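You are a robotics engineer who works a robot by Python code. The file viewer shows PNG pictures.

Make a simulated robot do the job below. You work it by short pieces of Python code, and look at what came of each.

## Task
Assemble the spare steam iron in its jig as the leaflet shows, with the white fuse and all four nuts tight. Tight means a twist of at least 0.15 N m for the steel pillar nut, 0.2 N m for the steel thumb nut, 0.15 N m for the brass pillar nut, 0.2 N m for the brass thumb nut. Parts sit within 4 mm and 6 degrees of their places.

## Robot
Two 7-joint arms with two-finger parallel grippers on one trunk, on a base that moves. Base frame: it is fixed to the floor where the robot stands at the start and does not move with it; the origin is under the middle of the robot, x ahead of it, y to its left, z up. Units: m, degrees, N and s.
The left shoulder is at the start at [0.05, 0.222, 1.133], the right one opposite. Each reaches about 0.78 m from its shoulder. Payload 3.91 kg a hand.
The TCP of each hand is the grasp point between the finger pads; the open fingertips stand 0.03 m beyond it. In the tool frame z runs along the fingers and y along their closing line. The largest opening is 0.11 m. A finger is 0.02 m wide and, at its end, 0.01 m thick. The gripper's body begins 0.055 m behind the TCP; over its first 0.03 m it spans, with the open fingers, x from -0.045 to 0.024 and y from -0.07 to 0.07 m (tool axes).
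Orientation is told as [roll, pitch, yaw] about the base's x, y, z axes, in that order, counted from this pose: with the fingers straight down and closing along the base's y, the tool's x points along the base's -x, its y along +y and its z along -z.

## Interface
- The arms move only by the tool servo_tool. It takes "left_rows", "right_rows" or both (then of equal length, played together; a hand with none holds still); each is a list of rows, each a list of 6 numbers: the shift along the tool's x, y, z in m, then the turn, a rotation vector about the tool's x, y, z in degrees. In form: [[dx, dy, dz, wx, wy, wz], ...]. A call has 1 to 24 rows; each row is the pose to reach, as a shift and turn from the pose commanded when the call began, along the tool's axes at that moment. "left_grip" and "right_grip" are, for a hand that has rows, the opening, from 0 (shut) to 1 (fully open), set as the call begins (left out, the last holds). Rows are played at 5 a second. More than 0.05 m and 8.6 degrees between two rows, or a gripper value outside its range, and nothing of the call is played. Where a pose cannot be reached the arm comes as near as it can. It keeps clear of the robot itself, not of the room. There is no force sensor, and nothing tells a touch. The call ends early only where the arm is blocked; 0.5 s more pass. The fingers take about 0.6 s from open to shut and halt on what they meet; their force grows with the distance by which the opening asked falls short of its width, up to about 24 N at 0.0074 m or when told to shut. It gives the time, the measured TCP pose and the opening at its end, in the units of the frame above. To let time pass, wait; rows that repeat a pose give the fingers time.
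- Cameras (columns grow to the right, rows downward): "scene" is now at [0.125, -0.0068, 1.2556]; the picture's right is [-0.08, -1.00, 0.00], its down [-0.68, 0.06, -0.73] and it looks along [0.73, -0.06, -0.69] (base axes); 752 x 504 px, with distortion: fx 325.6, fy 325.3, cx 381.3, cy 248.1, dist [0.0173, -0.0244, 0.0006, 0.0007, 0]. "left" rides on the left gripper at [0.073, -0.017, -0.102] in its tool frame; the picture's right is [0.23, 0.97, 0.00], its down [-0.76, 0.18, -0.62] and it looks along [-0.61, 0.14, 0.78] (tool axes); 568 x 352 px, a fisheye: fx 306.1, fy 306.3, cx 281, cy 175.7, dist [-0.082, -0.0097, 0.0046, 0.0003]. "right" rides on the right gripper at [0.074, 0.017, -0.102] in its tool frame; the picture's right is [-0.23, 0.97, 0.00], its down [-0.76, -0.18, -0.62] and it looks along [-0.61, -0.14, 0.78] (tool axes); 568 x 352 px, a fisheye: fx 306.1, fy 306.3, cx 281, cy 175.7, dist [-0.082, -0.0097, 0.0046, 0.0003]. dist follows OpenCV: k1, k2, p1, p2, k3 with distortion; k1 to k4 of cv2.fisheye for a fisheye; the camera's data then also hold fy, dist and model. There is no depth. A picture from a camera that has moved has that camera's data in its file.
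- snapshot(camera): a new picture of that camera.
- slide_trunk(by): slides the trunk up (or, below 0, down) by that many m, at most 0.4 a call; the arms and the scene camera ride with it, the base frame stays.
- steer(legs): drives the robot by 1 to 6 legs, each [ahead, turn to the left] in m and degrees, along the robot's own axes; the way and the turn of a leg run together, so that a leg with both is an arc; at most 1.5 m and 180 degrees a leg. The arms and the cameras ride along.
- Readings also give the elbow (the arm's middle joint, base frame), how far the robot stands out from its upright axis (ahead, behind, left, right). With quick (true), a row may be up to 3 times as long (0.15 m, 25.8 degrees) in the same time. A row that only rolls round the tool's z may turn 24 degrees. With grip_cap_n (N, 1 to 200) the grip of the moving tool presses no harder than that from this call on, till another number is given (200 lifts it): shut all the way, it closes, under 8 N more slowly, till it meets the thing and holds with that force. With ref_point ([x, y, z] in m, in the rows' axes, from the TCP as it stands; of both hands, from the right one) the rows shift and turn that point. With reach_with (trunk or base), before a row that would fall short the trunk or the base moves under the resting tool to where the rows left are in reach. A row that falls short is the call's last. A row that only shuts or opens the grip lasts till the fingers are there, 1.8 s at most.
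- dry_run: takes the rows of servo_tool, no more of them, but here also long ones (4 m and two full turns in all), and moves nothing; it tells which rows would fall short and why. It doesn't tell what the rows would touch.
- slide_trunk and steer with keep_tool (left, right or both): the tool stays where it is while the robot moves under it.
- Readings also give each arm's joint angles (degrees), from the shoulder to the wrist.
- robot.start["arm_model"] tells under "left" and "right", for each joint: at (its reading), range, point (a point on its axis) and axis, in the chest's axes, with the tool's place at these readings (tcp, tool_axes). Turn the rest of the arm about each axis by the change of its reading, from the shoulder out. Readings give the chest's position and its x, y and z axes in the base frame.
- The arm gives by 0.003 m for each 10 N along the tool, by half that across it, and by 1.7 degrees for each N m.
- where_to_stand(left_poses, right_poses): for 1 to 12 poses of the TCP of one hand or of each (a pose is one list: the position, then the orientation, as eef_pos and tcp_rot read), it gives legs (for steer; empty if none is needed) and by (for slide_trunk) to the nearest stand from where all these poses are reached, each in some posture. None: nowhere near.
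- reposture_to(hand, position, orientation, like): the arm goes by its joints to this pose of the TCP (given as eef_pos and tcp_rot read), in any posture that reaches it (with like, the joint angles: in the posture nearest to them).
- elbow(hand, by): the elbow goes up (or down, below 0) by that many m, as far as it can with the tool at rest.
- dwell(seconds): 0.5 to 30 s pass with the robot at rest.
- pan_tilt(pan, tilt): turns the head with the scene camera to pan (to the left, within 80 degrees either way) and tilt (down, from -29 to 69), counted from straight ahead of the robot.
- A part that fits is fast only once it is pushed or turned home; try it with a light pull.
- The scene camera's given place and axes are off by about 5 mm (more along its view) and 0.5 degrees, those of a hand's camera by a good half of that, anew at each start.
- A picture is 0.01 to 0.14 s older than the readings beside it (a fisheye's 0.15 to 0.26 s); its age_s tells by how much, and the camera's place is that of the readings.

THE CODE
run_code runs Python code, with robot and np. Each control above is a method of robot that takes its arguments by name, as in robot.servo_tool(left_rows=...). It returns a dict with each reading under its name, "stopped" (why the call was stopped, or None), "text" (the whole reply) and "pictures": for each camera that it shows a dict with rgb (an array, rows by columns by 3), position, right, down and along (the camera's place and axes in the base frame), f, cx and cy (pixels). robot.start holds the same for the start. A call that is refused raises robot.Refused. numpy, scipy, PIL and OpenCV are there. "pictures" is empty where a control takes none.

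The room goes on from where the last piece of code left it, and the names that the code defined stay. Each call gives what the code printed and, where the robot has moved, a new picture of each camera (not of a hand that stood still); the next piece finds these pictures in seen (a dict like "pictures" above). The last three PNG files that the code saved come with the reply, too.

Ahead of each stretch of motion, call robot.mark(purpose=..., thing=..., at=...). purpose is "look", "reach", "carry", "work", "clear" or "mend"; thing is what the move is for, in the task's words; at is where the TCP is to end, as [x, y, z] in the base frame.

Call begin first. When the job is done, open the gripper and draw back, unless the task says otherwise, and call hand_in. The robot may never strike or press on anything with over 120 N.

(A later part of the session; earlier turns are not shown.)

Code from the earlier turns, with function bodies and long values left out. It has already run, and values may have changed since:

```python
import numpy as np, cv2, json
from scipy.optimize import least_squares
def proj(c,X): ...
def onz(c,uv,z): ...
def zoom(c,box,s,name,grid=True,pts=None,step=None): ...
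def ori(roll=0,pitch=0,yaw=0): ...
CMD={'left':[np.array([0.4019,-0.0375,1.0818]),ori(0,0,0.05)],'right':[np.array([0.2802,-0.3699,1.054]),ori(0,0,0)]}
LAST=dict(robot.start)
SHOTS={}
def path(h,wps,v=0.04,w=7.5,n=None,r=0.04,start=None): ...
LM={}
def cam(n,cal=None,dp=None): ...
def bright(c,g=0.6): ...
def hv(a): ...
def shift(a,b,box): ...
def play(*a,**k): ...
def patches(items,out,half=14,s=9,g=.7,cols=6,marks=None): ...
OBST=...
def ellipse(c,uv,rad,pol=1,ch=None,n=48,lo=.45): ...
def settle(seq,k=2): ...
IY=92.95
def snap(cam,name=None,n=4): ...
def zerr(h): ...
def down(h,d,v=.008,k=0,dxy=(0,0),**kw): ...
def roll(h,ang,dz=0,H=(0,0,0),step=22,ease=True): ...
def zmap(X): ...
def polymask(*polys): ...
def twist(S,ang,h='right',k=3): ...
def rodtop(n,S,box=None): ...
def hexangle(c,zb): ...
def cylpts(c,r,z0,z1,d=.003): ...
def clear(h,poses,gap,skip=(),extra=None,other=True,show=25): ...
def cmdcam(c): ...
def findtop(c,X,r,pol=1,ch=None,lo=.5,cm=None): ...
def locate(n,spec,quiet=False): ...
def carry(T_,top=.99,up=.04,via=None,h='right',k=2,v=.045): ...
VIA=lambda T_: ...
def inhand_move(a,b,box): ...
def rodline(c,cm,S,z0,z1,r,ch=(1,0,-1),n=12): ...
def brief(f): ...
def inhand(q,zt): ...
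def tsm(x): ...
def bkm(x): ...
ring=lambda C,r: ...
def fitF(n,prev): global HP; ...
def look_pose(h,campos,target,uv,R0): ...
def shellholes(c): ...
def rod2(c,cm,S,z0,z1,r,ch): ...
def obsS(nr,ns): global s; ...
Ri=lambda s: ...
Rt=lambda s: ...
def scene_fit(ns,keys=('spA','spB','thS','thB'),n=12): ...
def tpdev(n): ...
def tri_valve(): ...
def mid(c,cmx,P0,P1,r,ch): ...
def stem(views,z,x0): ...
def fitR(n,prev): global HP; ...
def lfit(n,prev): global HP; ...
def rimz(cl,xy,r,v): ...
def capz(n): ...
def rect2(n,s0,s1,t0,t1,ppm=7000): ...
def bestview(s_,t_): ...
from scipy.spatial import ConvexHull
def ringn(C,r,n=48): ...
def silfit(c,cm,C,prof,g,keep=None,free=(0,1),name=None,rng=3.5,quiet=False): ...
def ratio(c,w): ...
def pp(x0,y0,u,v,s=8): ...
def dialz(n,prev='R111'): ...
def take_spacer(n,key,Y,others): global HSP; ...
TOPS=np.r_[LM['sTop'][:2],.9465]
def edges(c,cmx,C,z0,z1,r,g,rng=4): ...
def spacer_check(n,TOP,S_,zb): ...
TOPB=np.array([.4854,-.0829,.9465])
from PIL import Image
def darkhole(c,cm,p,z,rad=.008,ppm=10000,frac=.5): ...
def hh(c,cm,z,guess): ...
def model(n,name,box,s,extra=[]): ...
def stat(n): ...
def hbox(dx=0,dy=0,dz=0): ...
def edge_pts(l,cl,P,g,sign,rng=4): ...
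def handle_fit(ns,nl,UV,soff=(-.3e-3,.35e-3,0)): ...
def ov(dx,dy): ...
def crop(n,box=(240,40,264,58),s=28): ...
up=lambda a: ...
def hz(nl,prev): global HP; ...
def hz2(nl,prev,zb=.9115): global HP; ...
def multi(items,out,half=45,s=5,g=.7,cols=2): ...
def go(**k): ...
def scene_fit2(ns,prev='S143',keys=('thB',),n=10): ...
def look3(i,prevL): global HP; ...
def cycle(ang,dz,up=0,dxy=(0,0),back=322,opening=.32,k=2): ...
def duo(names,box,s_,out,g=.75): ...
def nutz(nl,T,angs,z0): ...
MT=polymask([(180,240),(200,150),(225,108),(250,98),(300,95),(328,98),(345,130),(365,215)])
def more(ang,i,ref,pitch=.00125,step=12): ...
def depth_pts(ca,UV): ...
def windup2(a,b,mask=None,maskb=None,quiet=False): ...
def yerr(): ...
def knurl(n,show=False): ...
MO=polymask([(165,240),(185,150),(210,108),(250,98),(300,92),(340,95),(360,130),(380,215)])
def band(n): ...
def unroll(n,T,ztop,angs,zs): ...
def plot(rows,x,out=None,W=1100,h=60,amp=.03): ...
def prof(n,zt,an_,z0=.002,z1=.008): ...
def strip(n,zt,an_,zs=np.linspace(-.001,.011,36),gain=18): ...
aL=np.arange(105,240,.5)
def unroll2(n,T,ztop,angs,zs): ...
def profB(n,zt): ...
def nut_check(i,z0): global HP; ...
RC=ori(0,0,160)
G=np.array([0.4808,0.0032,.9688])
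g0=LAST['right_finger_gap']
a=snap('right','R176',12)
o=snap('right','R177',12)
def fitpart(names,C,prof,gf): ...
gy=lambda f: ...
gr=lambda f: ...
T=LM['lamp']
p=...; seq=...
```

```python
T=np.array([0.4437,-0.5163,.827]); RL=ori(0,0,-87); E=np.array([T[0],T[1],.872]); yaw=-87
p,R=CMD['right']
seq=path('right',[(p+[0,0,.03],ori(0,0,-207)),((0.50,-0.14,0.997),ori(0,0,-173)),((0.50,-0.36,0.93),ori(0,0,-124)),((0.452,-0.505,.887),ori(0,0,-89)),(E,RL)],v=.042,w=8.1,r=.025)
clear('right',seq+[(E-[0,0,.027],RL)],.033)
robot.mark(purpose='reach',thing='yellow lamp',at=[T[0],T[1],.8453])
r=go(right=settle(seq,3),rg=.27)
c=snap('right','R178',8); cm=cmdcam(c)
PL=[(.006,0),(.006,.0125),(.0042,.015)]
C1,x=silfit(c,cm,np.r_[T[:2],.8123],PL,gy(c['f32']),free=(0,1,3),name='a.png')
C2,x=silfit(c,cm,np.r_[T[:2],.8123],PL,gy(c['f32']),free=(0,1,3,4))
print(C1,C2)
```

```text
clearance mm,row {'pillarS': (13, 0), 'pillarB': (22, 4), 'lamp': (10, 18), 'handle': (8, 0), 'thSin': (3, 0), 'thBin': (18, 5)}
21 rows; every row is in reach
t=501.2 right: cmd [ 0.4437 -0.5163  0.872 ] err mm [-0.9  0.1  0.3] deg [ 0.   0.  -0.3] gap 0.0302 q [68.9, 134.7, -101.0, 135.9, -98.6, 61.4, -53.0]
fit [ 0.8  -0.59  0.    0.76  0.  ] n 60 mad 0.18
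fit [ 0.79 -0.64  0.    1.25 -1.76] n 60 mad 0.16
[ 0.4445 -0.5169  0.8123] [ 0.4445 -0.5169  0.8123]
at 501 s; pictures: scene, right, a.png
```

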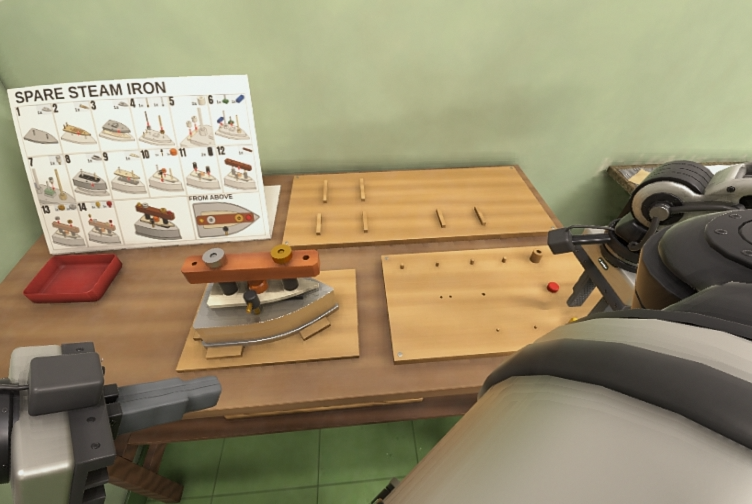

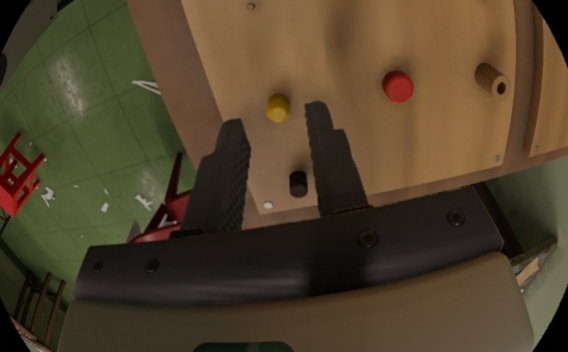

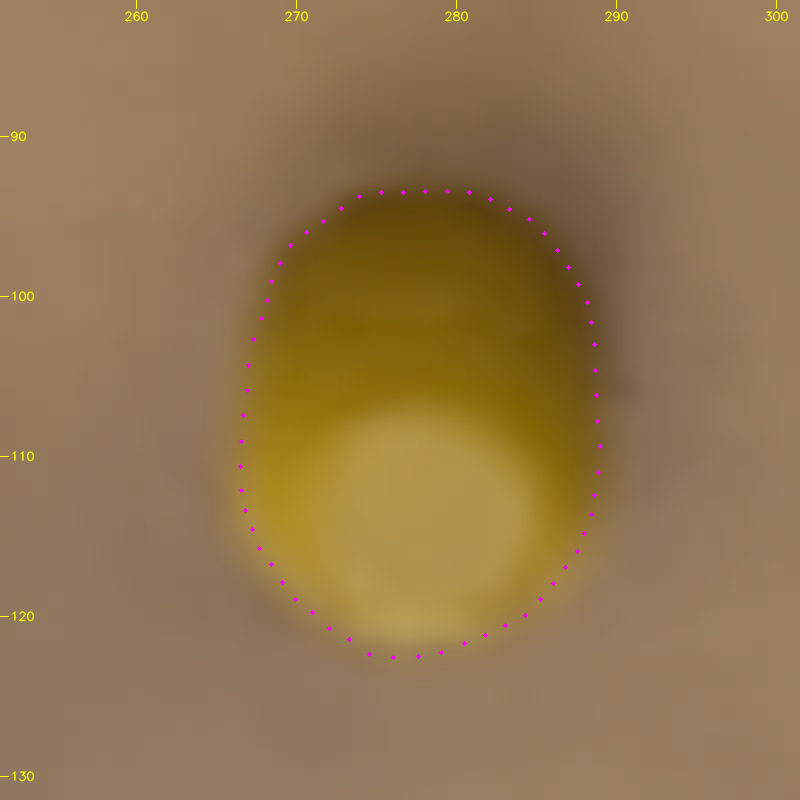

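```python
PR=[(.0087,0),(.0087,.0085),(.0072,.010)]
CR,x=silfit(c,cm,np.array([0.5135,-0.514,.8123]),PR,gr(c['f32']),free=(0,1,3,4)); print(CR)
G=np.array([C1[0],C1[1],.8453])
r=go(right=settle(path('right',[(G,RL)],v=.015),1))
r=play(right=[CMD['right']]*2,rg=0)
c=snap('right','R179',8); cm=cmdcam(c)
C3,x=silfit(c,cm,np.r_[G[:2],.8123],PL,gy(c['f32']),keep=lambda u,nn:abs(nn[1])>.45,free=(0,1),name='a.png')
p,R=CMD['right']; LT=R.T@(C3-p); print(LT)
# handle end holes from the last scene picture
s,cs=scene_fit2('S179',keys=())
HL,d1=darkhole(s,cs,proj(cs,np.r_[TOPS[:2],.935]+hv(IY)*.030),.935,rad=.007); HR,d2=darkhole(s,cs,proj(cs,np.r_[TOPB[:2],.935]-hv(IY)*.030),.935,rad=.008); print(HL,d1,HR,d2,HL-TOPS,HR-TOPB)
for n,X in (('R156',HL),('R157',HL),('R165',HL),('R158',HL),('R151',HL),('R168',HR),('R169',HR),('R173',HR),('R174',HR)):
    c_=SHOTS[n]; cm_=cmdcam(c_); T_=TOPS if X is HL else TOPB; q_=ellipse(c_,np.array([276,137.5]),8); zt=.9488 if n not in('R168','R169') else c_['tcp'][0][2]-.0199
    Y_,d=darkhole(c_,cm_,proj(cm_,X),.935,rad=.0055 if X is HL else .007); N_=onz(cm_,q_,zt); print(n,np.round((Y_-N_)[:2]*1e3,2),round(d*1e3,2))
```

```text
fit [  2.23   0.1    0.     0.71 -13.05] n 56 mad 0.10
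[ 0.5157 -0.5139  0.8123]
4 rows; every row is in reach
t=502.2 right: cmd [ 0.4445 -0.5169  0.8453] err mm [-0.4  1.1 -0.2] deg [-0.   0.1 -0.4] gap 0.0302 q [68.8, 131.3, -106.5, 133.7, -103.1, 57.0, -50.7]
t=503.0 right: cmd [ 0.4445 -0.5169  0.8453] err mm [-0.2  1.2 -0.3] deg [0.1 0.  0.1] gap 0.012 q [68.7, 131.3, -106.5, 133.7, -103.1, 56.9, -51.2]
fit [-0.28  1.04  0.    0.    0.  ] n 35 mad 0.33
[ 0.0011 -0.0002  0.033 ]
S179 dp [ 0.02  0.03 -0.03  0.   -0.   -0.01] res [-0.5  0.1  0.1  0.1  0.5 -0.3 -0.1  0. ]
[0.4799 0.0319 0.935 ] 0.006236783473206299 [ 0.4862 -0.1141  0.935 ] 0.008426658258757146 [-0.001   0.028  -0.0115] [ 0.0008 -0.0312 -0.0115]
R156 [-0.63 28.45] 6.79
R157 [-0.78 28.68] 6.61
R165 [-1.09 28.72] 6.6
R158 [-1.31 29.01] 6.16
R151 [-1.04 29.01] 6.65
R168 [  1.01 -30.29] 8.58
R169 [  0.94 -30.3 ] 8.83
R173 [  0.25 -30.1 ] 8.8
R174 [  0.59 -30.15] 8.8
at 503 s; pictures: scene, right, a.png
```

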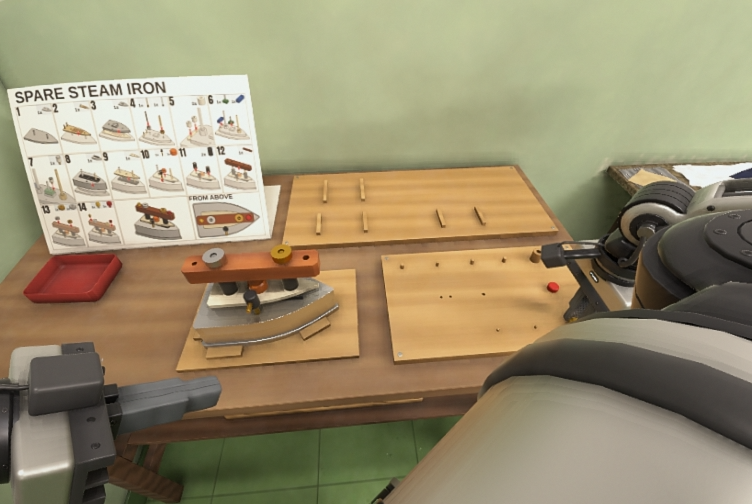

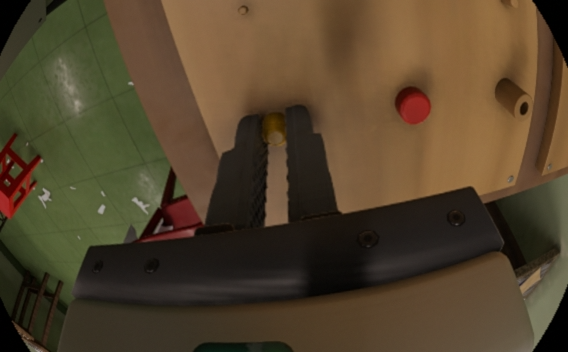

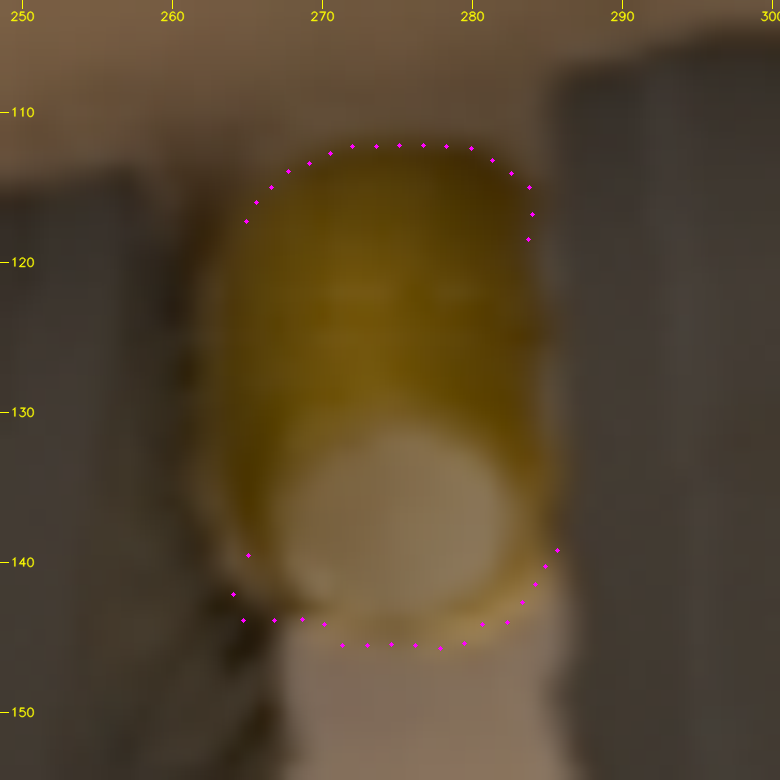

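```python
HL=np.r_[TOPS[:2]+[-.001,.0287],.935]; HR=np.r_[TOPB[:2]+[.0007,-.0303],.935]
E=np.r_[HL[:2],.9825]-RL@np.array([LT[0],LT[1],0])
seq=path('right',[(p+[0,0,.035],RL),((0.51,-0.37,0.935),RL),((0.51,-0.16,1.005),RL),((0.482,0.01,1.008),RL),(E+[0,0,.018],RL),(E,RL)],v=.042,w=8.1,r=.022)
clear('right',seq,.012,extra=np.vstack([cylpts((.001,0),.006,.018,.033),cylpts((.001,0),.003,.033,.043)]),skip=('lamp',)); print([np.round(q_[0],4).tolist() for q_ in seq[:3]])
seq=[(p+[0,0,.005],RL),(p+[0,0,.018],RL)]+path('right',[(p+[0,0,.04],RL),((0.51,-0.37,0.935),RL),((0.51,-0.16,1.005),RL),((0.482,0.01,1.008),RL),(E+[0,0,.018],RL),(E,RL)],v=.042,w=8.1,r=.022,start=(p+[0,0,.018],RL))
robot.mark(purpose='carry',thing='yellow lamp',at=E.tolist())
r=go(right=settle(seq,3))
c=snap('right','R180',8); l=snap('left','L180',12); s,cs=scene_fit2('S180',keys=()); cm=cmdcam(c)
HP=[1.5]*3+[.25]*3; lfit('L180','L150'); HP=[.7]*3+[.15]*3; cl=cam('L180')
p,R=CMD['right']; B0=p+R@LT
mod=np.vstack([ringn(B0,.006)[::4],ringn(B0+[0,0,.0125],.006)[::4],ringn(HL,.003)[::4]])
zoom(l,(455,175,510,230),16,'a.png',pts=proj(cl,mod)); zoom(s,(160,225,220,280),15,'b.png',pts=proj(cs,mod))
zoom(bright(c,.6),(245,85,305,155),13,'c.png',pts=proj(cm,mod))
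```

```text
clearance mm,row {'pillarS': (13, 15), 'pillarB': (19, 12), 'handle': (4, 16), 'thSin': (6, 16), 'thBin': (14, 12)}
[[0.4445, -0.5169, 0.8557], [0.4512, -0.5019, 0.8859], [0.4671, -0.4662, 0.8992]]
22 rows; every row is in reach
t=507.5 right: cmd [0.4802 0.0316 0.9825] err mm [ 0.3 -0.5  0.9] deg [0.1 0.  0.1] gap 0.012 q [86.9, 18.1, -79.3, 82.3, -94.2, 99.2, 8.3]
S180 dp [ 0.04  0.02 -0.04 -0.   -0.01 -0.01] res [-0.3 -0.1  0.1  0.2  0.5 -0.4 -0.3  0.2]
lost jFL 0.85
L180 dp [-1.25 -0.45 -1.19 -0.01 -0.    0.14] res [ 0.4  0.1  0.1  0.  -0.1 -0.9  0.7  0.7 -0.5 -0.7  0.2  0.1 -0.6  0.5]
at 508 s; pictures: scene, right, a.png, b.png, c.png
```

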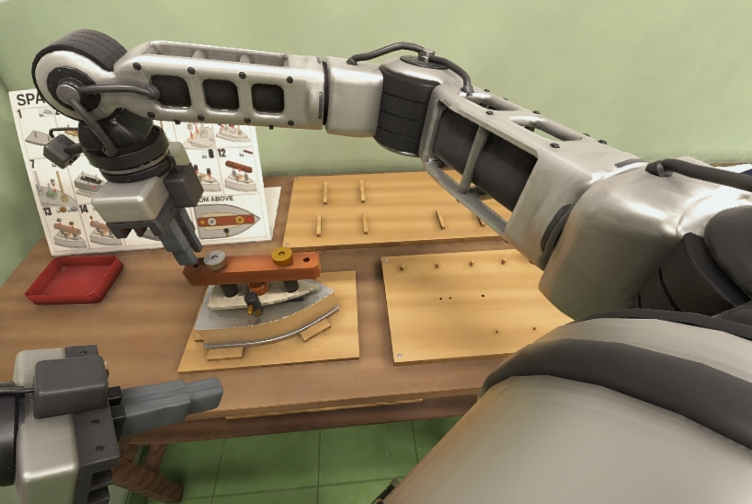

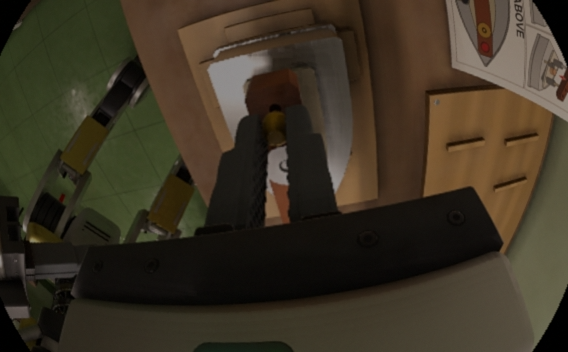

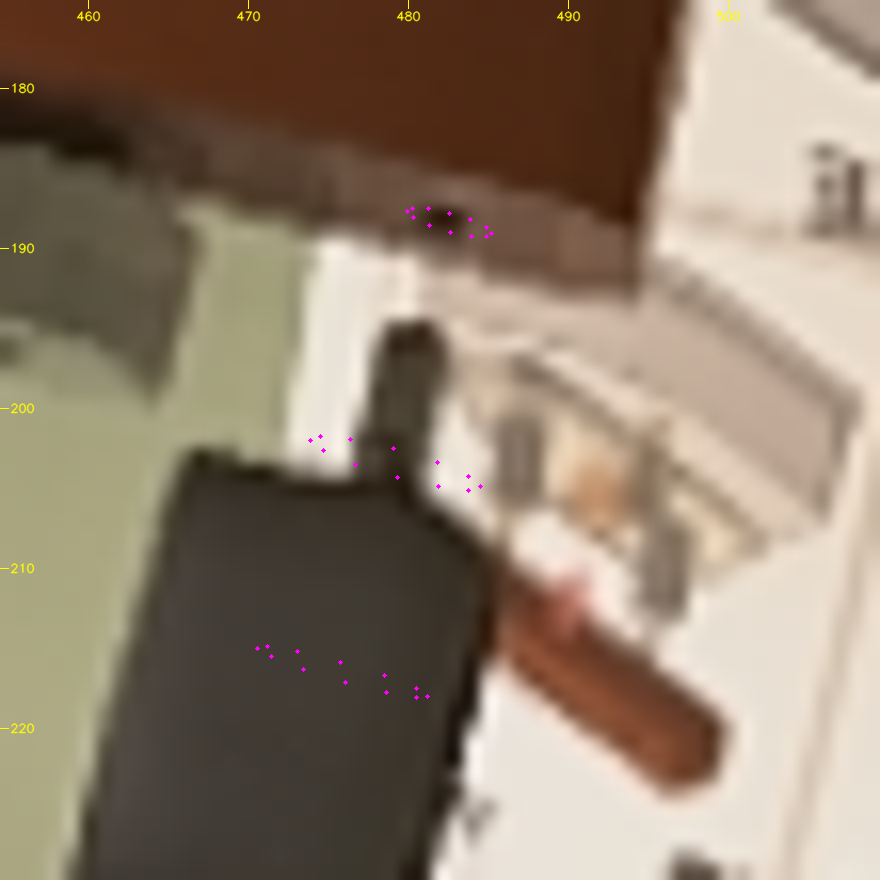

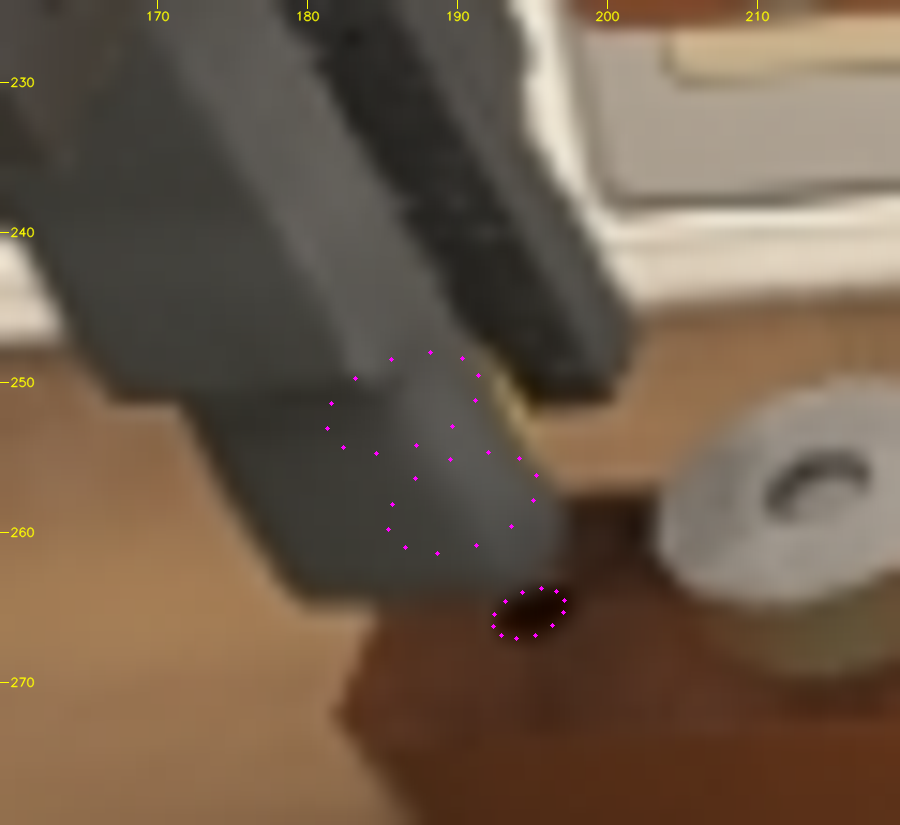

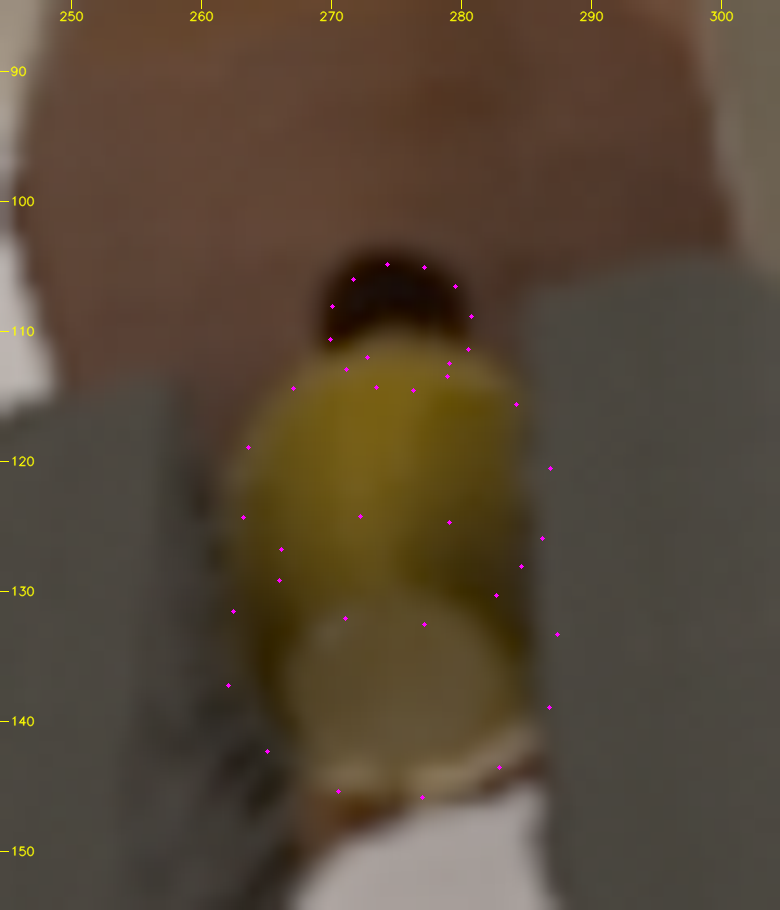

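```python
def topface(n,X,r,ch,lo=.6):
    c=SHOTS[n]; cm=cam(n) if int(n[1:])<130 else cmdcam(c); p_=proj(cm,X); rpx=r/np.linalg.norm(X-cm['position'])*306*.85
    return cm,p_
def multi_sil(names,C,prof,gf,free=(0,1,2,3,4)):
    Es=[]
    for n in names:
        c=SHOTS[n]; cm=cam(n) if int(n[1:])<130 else cmdcam(c)
        C1,x=silfit(c,cm,C,prof,gf(c['f32']),free=(0,1,3,4),quiet=True)
        U=proj(cm,np.vstack([ringn(C1+[0,0,z*(1+x[4]*.01)],r*(1+x[3]*.01)) for r,z in prof])); H=ConvexHull(U); Es.append((cm,U[H.vertices]))
    def f(x):
        out=[]
        for i,(cm,E_) in enumerate(Es):
            d=x[5+3*i:8+3*i]; U=proj(cm,np.vstack([ringn(C+(x[:3]+d)*1e-3+[0,0,z*(1+x[4]*.01)],r*(1+x[3]*.01)) for r,z in prof])); H=ConvexHull(U)
            out+=[(E_@H.equations[:,:2].T+H.equations[:,2]).max(1)/.3/np.sqrt(len(E_)/8),d/.6]
        return np.concatenate(out)
    s_=least_squares(f,np.ones(5+3*len(Es))*.01,jac=lambda y:np.array([(f(y+e)-f(y-e))/.1 for e in np.eye(len(y))*.05]).T); print(np.round(s_.x,2)); return s_.x
multi_sil(['R58','R59','R71','R144','R145','R146','R178'],np.array([.4445,-.5169,.8123]),PL,gy)
multi_sil(['R58','R59','R68','R71','R146','R178','R179'],np.array([.5145,-.5139,.8123]),PR,gr)
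patches([('R145',np.array([.4445,-.5169,.82])),('R146',np.array([.5145,-.5139,.817])),('R179',np.array([.5145,-.5139,.817])),('R71',np.array([.5145,-.5139,.817]))],'a.png',half=26,s=10,cols=2)
```

```text
[ 0.    0.8   1.2   4.32 -9.94 -0.82 -0.24 -0.01 -0.88  0.05 -0.13 -0.38  0.47  0.32  0.58  0.06 -0.1  -0.03  0.11 -0.91  1.49  0.08  0.83  0.04
 -0.53 -0.  ]
[  0.3    0.29   0.64   2.19 -12.76  -1.86  -0.5   -0.1   -1.53  -0.01   0.44  -1.63  -0.08   0.43   0.1   -0.48   0.05   3.55   1.31   0.03   0.81
  -0.17  -0.39   0.57  -0.07  -0.46]
at 508 s; pictures: a.png
```

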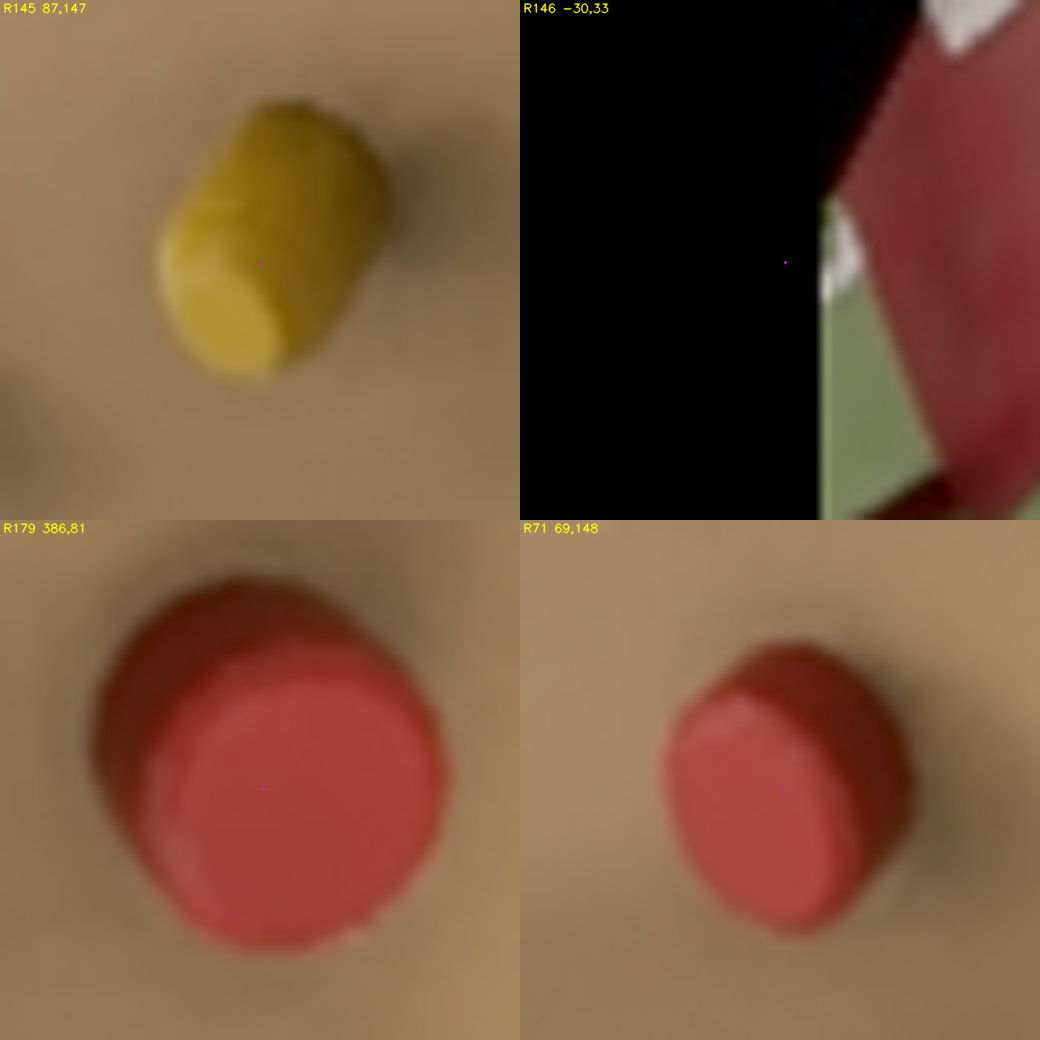

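```python
zb=zerr('right')
r=down('right',.0105,v=.004,k=2,dxy=(-.00025,.0001))
print('zerr',zerr('right'),zb)
c=snap('right','R181',8); l=snap('left','L181',12); print('in-hand shift px',shift(SHOTS['R180'],c,(264,114,285,144)))
print('finger shift L',shift(SHOTS['L180'],l,(455,200,490,230)) if False else '')
duo(['L180','L181'],(460,178,500,222),14,'a.png')
duo(['R180','R181'],(250,95,300,155),10,'b.png',g=.6)
```

```text
t=508.8 right: cmd [0.48   0.0317 0.972 ] err mm [-0.1 -0.9 -0.4] deg [0.1 0.1 0.1] gap 0.012 q [85.9, 18.2, -79.9, 82.5, -95.0, 98.2, 8.3]
zerr -0.40000000000006697 0.9000000000000119
in-hand shift px [0.0917 0.7559]
finger shift L
at 509 s; pictures: scene, right, a.png, t.png, b.png
```

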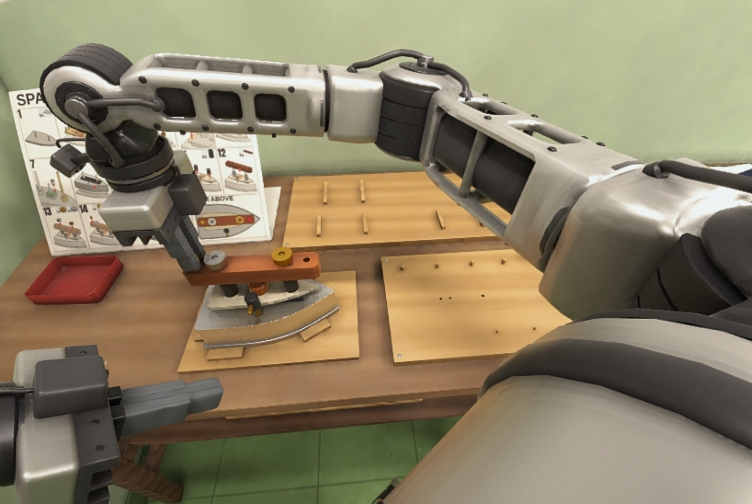

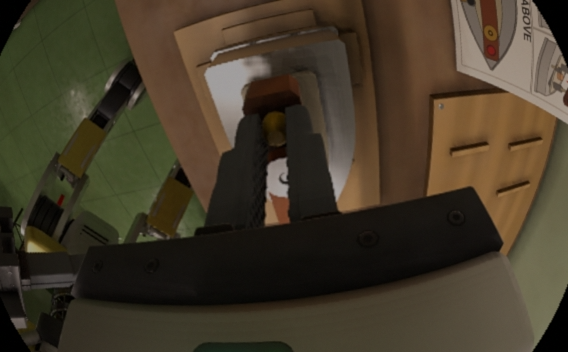

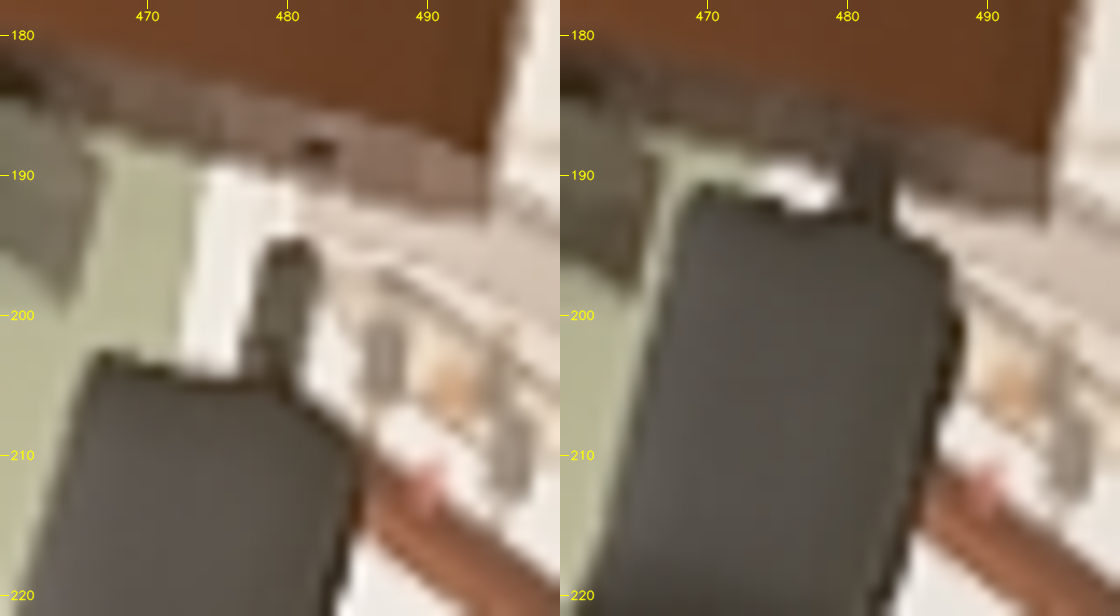

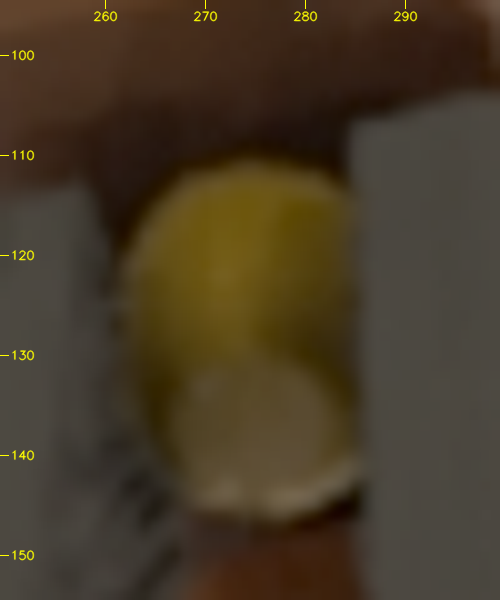

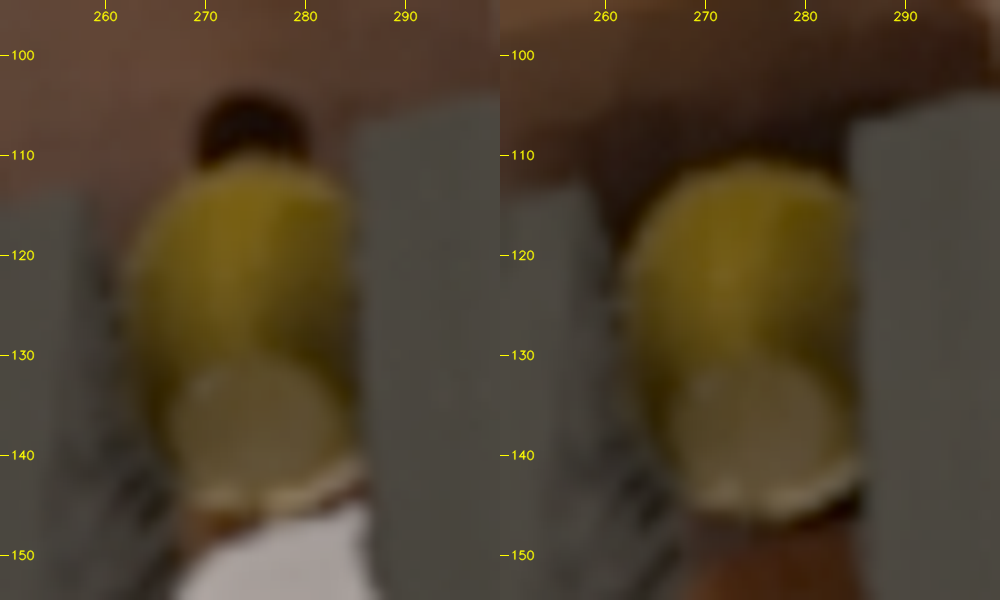

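```python
robot.mark(purpose='work',thing='yellow lamp',at=[HL[0],HL[1],.9665])
r=down('right',.009,v=.003,k=3)
print('zerr',zerr('right'),'z',LAST['right_eef_pos'][2])
c=snap('right','R182',8); l=snap('left','L182',12); print('in-hand shift px',shift(SHOTS['R181'],c,(266,120,284,145)))
x=windup2(SHOTS['R181'],c,polymask([(185,240),(205,150),(235,105),(300,98),(318,100),(345,215)]))
duo(['L181','L182'],(460,174,500,218),14,'a.png')
duo(['R181','R182'],(250,95,300,155),10,'b.png',g=.6)
```

```text
t=510.3 right: cmd [0.48   0.0317 0.963 ] err mm [0.4 0.3 3.9] deg [0.2 0.  0.1] gap 0.012 q [85.3, 18.2, -80.2, 82.6, -95.4, 97.6, 8.2]
zerr 3.8999999999999035 z 0.9669
in-hand shift px [-0.1062 -0.1209]
shift mm [-0.56  0.32  3.7 ] turn deg [0.058 0.035 0.034] | 0.02 N m 9776 rel rms 0.13
at 510 s; pictures: scene, right, a.png, t.png, b.png
```

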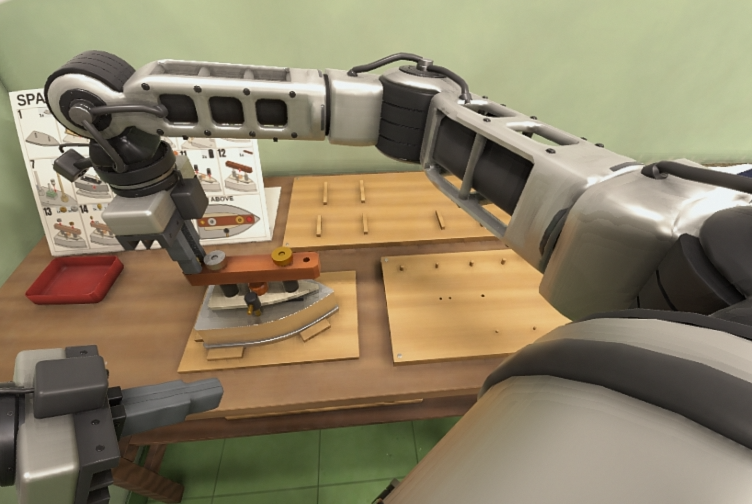

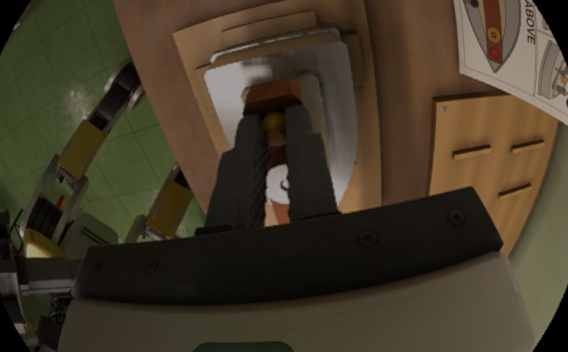

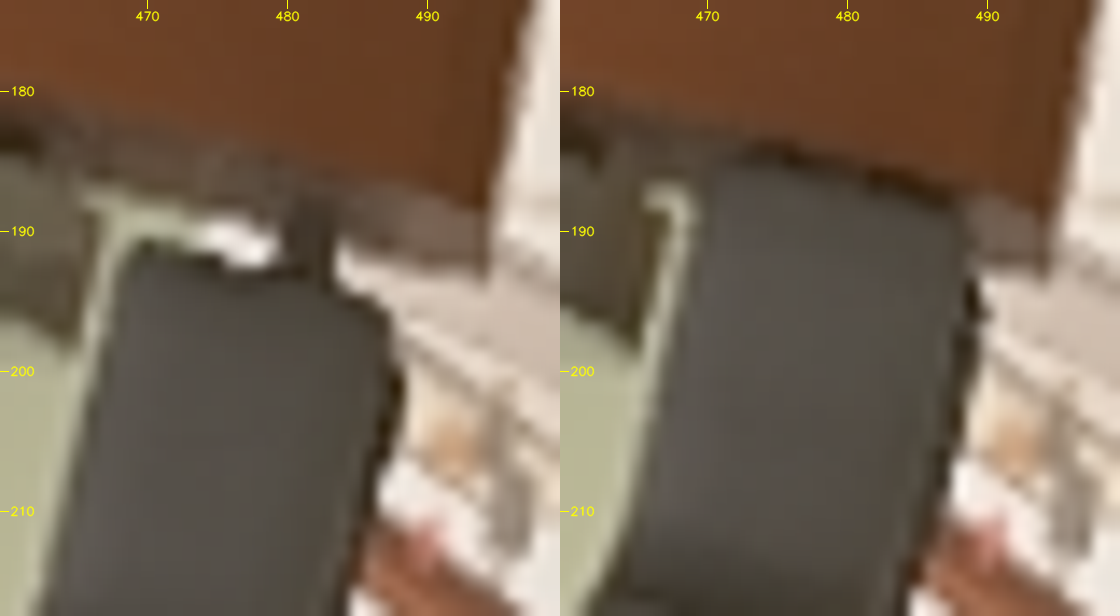

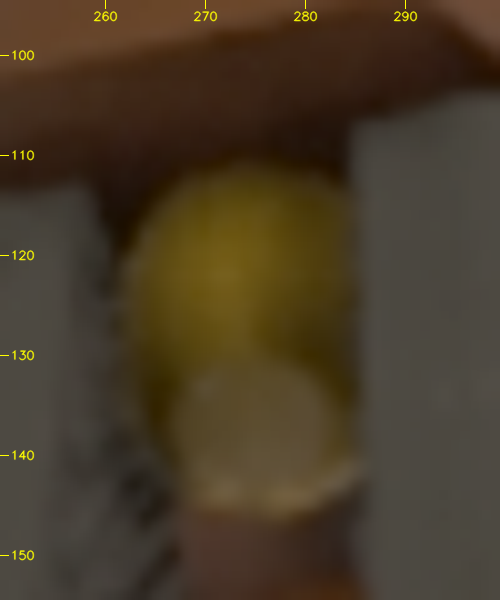

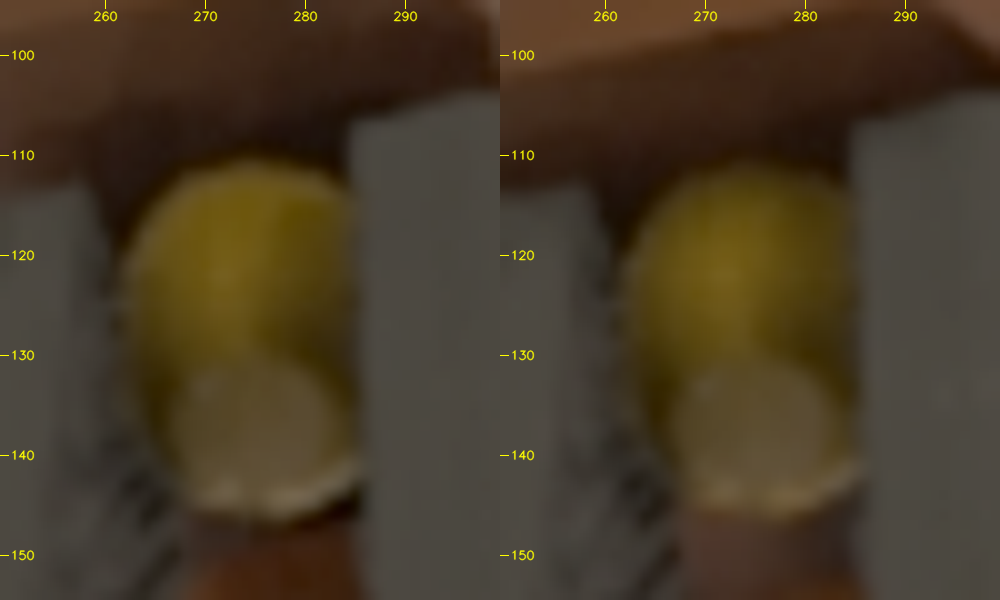

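```python
MLp=polymask([(185,240),(205,150),(235,105),(300,98),(318,100),(345,215)])
r=down('right',.005,v=.0025,k=3)
print('zerr',zerr('right'),'z',LAST['right_eef_pos'][2])
c=snap('right','R183',8); l=snap('left','L183',12); print('in-hand shift px',shift(SHOTS['R182'],c,(266,120,284,145)))
c2=dict(c); c2['tcp']=SHOTS['R182']['tcp']; x=windup2(SHOTS['R182'],c2,MLp)
duo(['L182','L183'],(460,174,500,218),14,'a.png',g=.55)
duo(['R182','R183'],(250,95,300,155),10,'b.png',g=.6)
```

```text
t=511.6 right: cmd [0.48   0.0317 0.958 ] err mm [0.4 0.2 8.9] deg [ 0.2 -0.1  0.1] gap 0.012 q [85.3, 18.2, -80.2, 82.6, -95.5, 97.4, 8.1]
zerr 8.899999999999908 z 0.9669
in-hand shift px [0.0577 0.0267]
shift mm [-0.01 -0.06 -0.05] turn deg [ 0.152 -0.06   0.007] | 0.00 N m 10166 rel rms 0.09
at 512 s; pictures: scene, a.png, t.png, b.png
```

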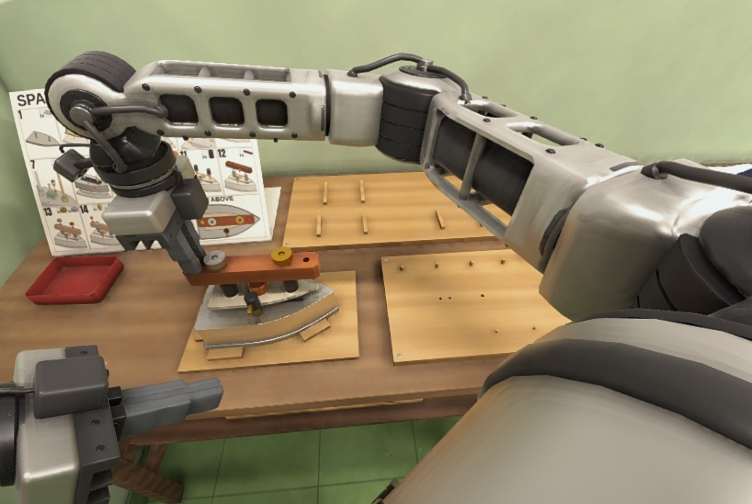

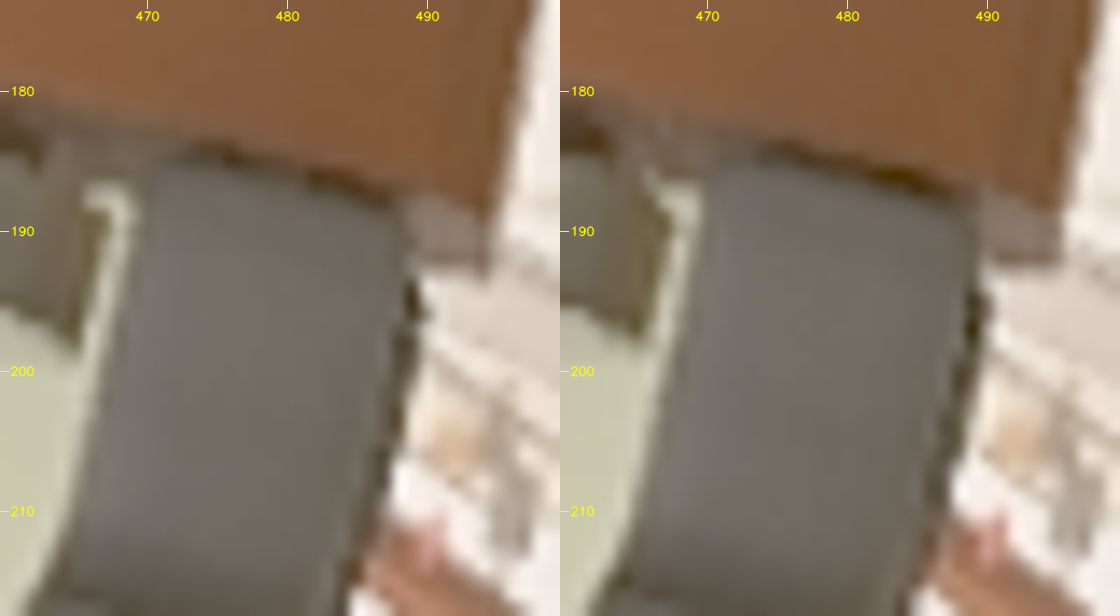

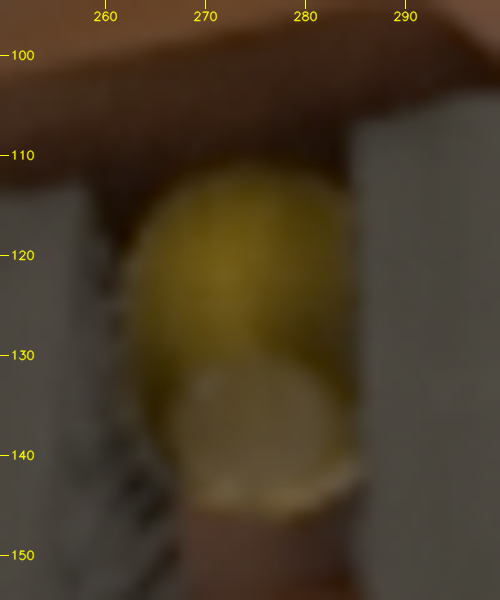

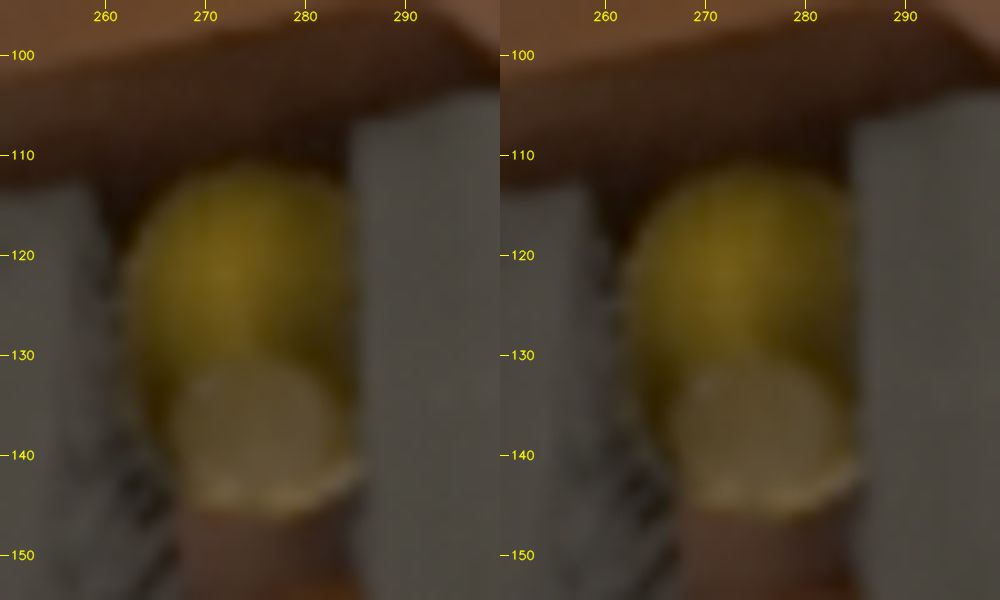

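```python
r=down('right',-.0105,v=.005,k=3)
print('zerr',zerr('right'),'z',LAST['right_eef_pos'][2])
c=snap('right','R184',8); print('in-hand shift px',shift(SHOTS['R182'],c,(266,120,284,145)))
c2=dict(c); c2['tcp']=SHOTS['R182']['tcp']; x=windup2(SHOTS['R182'],c2,MLp)
```

```text
t=513.1 right: cmd [0.48   0.0317 0.9685] err mm [ 0.6  0.4 -1.6] deg [-0.1  0.1  0.2] gap 0.012 q [85.4, 18.2, -80.2, 82.5, -95.2, 97.7, 8.2]
zerr -1.6000000000000458 z 0.9669
in-hand shift px [-0.0228  0.0302]
shift mm [0.12 0.12 0.02] turn deg [-0.131  0.134  0.027] | 0.02 N m 10166 rel rms 0.08
at 513 s; pictures: scene
```

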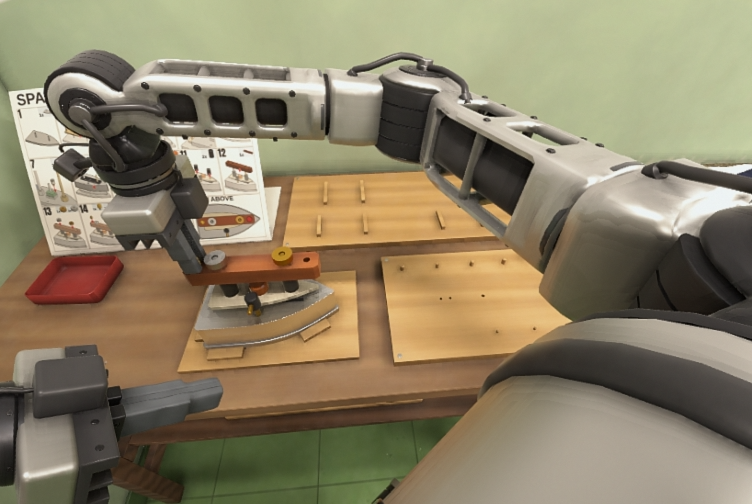

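```python
OBST['lampin']=cylpts(HL,.0062,.935,.949); OBST.pop('lamp',None)
p,R=CMD['right']; T=np.array([.5152,-.5138,.822]); E=np.array([T[0],T[1],.870])
seq=[(p,R)]+path('right',[(p+[0,0,.032],RL),((0.51,-0.16,0.998),RL),((0.52,-0.38,0.935),RL),((0.516,-0.503,.885),RL),(E,RL)],v=.043,w=8.1,r=.022)
clear('right',seq+[(E-[0,0,.025],RL)],.033)
assert 'every row' in play(right=seq,dry=True)['text']
robot.mark(purpose='clear',thing='yellow lamp',at=(p+[0,0,.032]).tolist())
r=play(right=seq[:3],rg=.3)
robot.mark(purpose='reach',thing='red button',at=[T[0],T[1],.8448])
r=play(right=settle(seq[3:],3))
c=snap('right','R185',8); cm=cmdcam(c); l=snap('left','L185',12)
PR=[(.0088,0),(.0088,.0075),(.0074,.009)]
C1,x=silfit(c,cm,np.r_[T[:2],.8135],PR,gr(c['f32']),free=(0,1,3,4),name='b.png'); print(C1)
HP=[1.5]*3+[.25]*3; lfit('L185','L150'); HP=[.7]*3+[.15]*3; cl=cam('L185')
zoom(bright(l,.8),(435,170,505,215),15,'a.png',pts=proj(cl,np.vstack([ringn(HL,.0062)[::4],ringn(HL+[0,0,.0135],.0042)[::6]])))
```

```text
clearance mm,row {'pillarS': (19, 2), 'pillarB': (23, 5), 'red': (6, 17), 'holder': (24, 17), 'handle': (3, 0), 'thSin': (11, 0), 'thBin': (20, 5), 'lampin': (10, 0)}
17 rows; every row is in reach
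t=514.4 right: cmd [0.4833 0.0106 1.0002] err mm [ 0.1  0.1 -0.6] deg [-0.   0.2 -0.1] gap 0.0326 q [88.1, 21.9, -77.9, 86.7, -92.3, 101.2, 9.3]
t=517.9 right: cmd [ 0.5152 -0.5138  0.87  ] err mm [-1.3  0.5 -0.2] deg [-0.1  0.2 -0.1] gap 0.0326 q [69.5, 121.6, -96.7, 122.3, -93.9, 64.1, -54.2]
fit [-1.47  0.63  0.   -2.86 15.55] n 56 mad 0.15
[ 0.5137 -0.5132  0.8135]
L185 dp [-0.7  -0.09 -1.18 -0.09  0.12  0.06] res [ 0.5  0.2  0.2  0.2  0.2 -0.7  0.2 -0.8 -0.   0.6 -0.6 -0.6  0.3  0.3 -0.6  0.6]
at 518 s; pictures: scene, right, b.png, a.png
```

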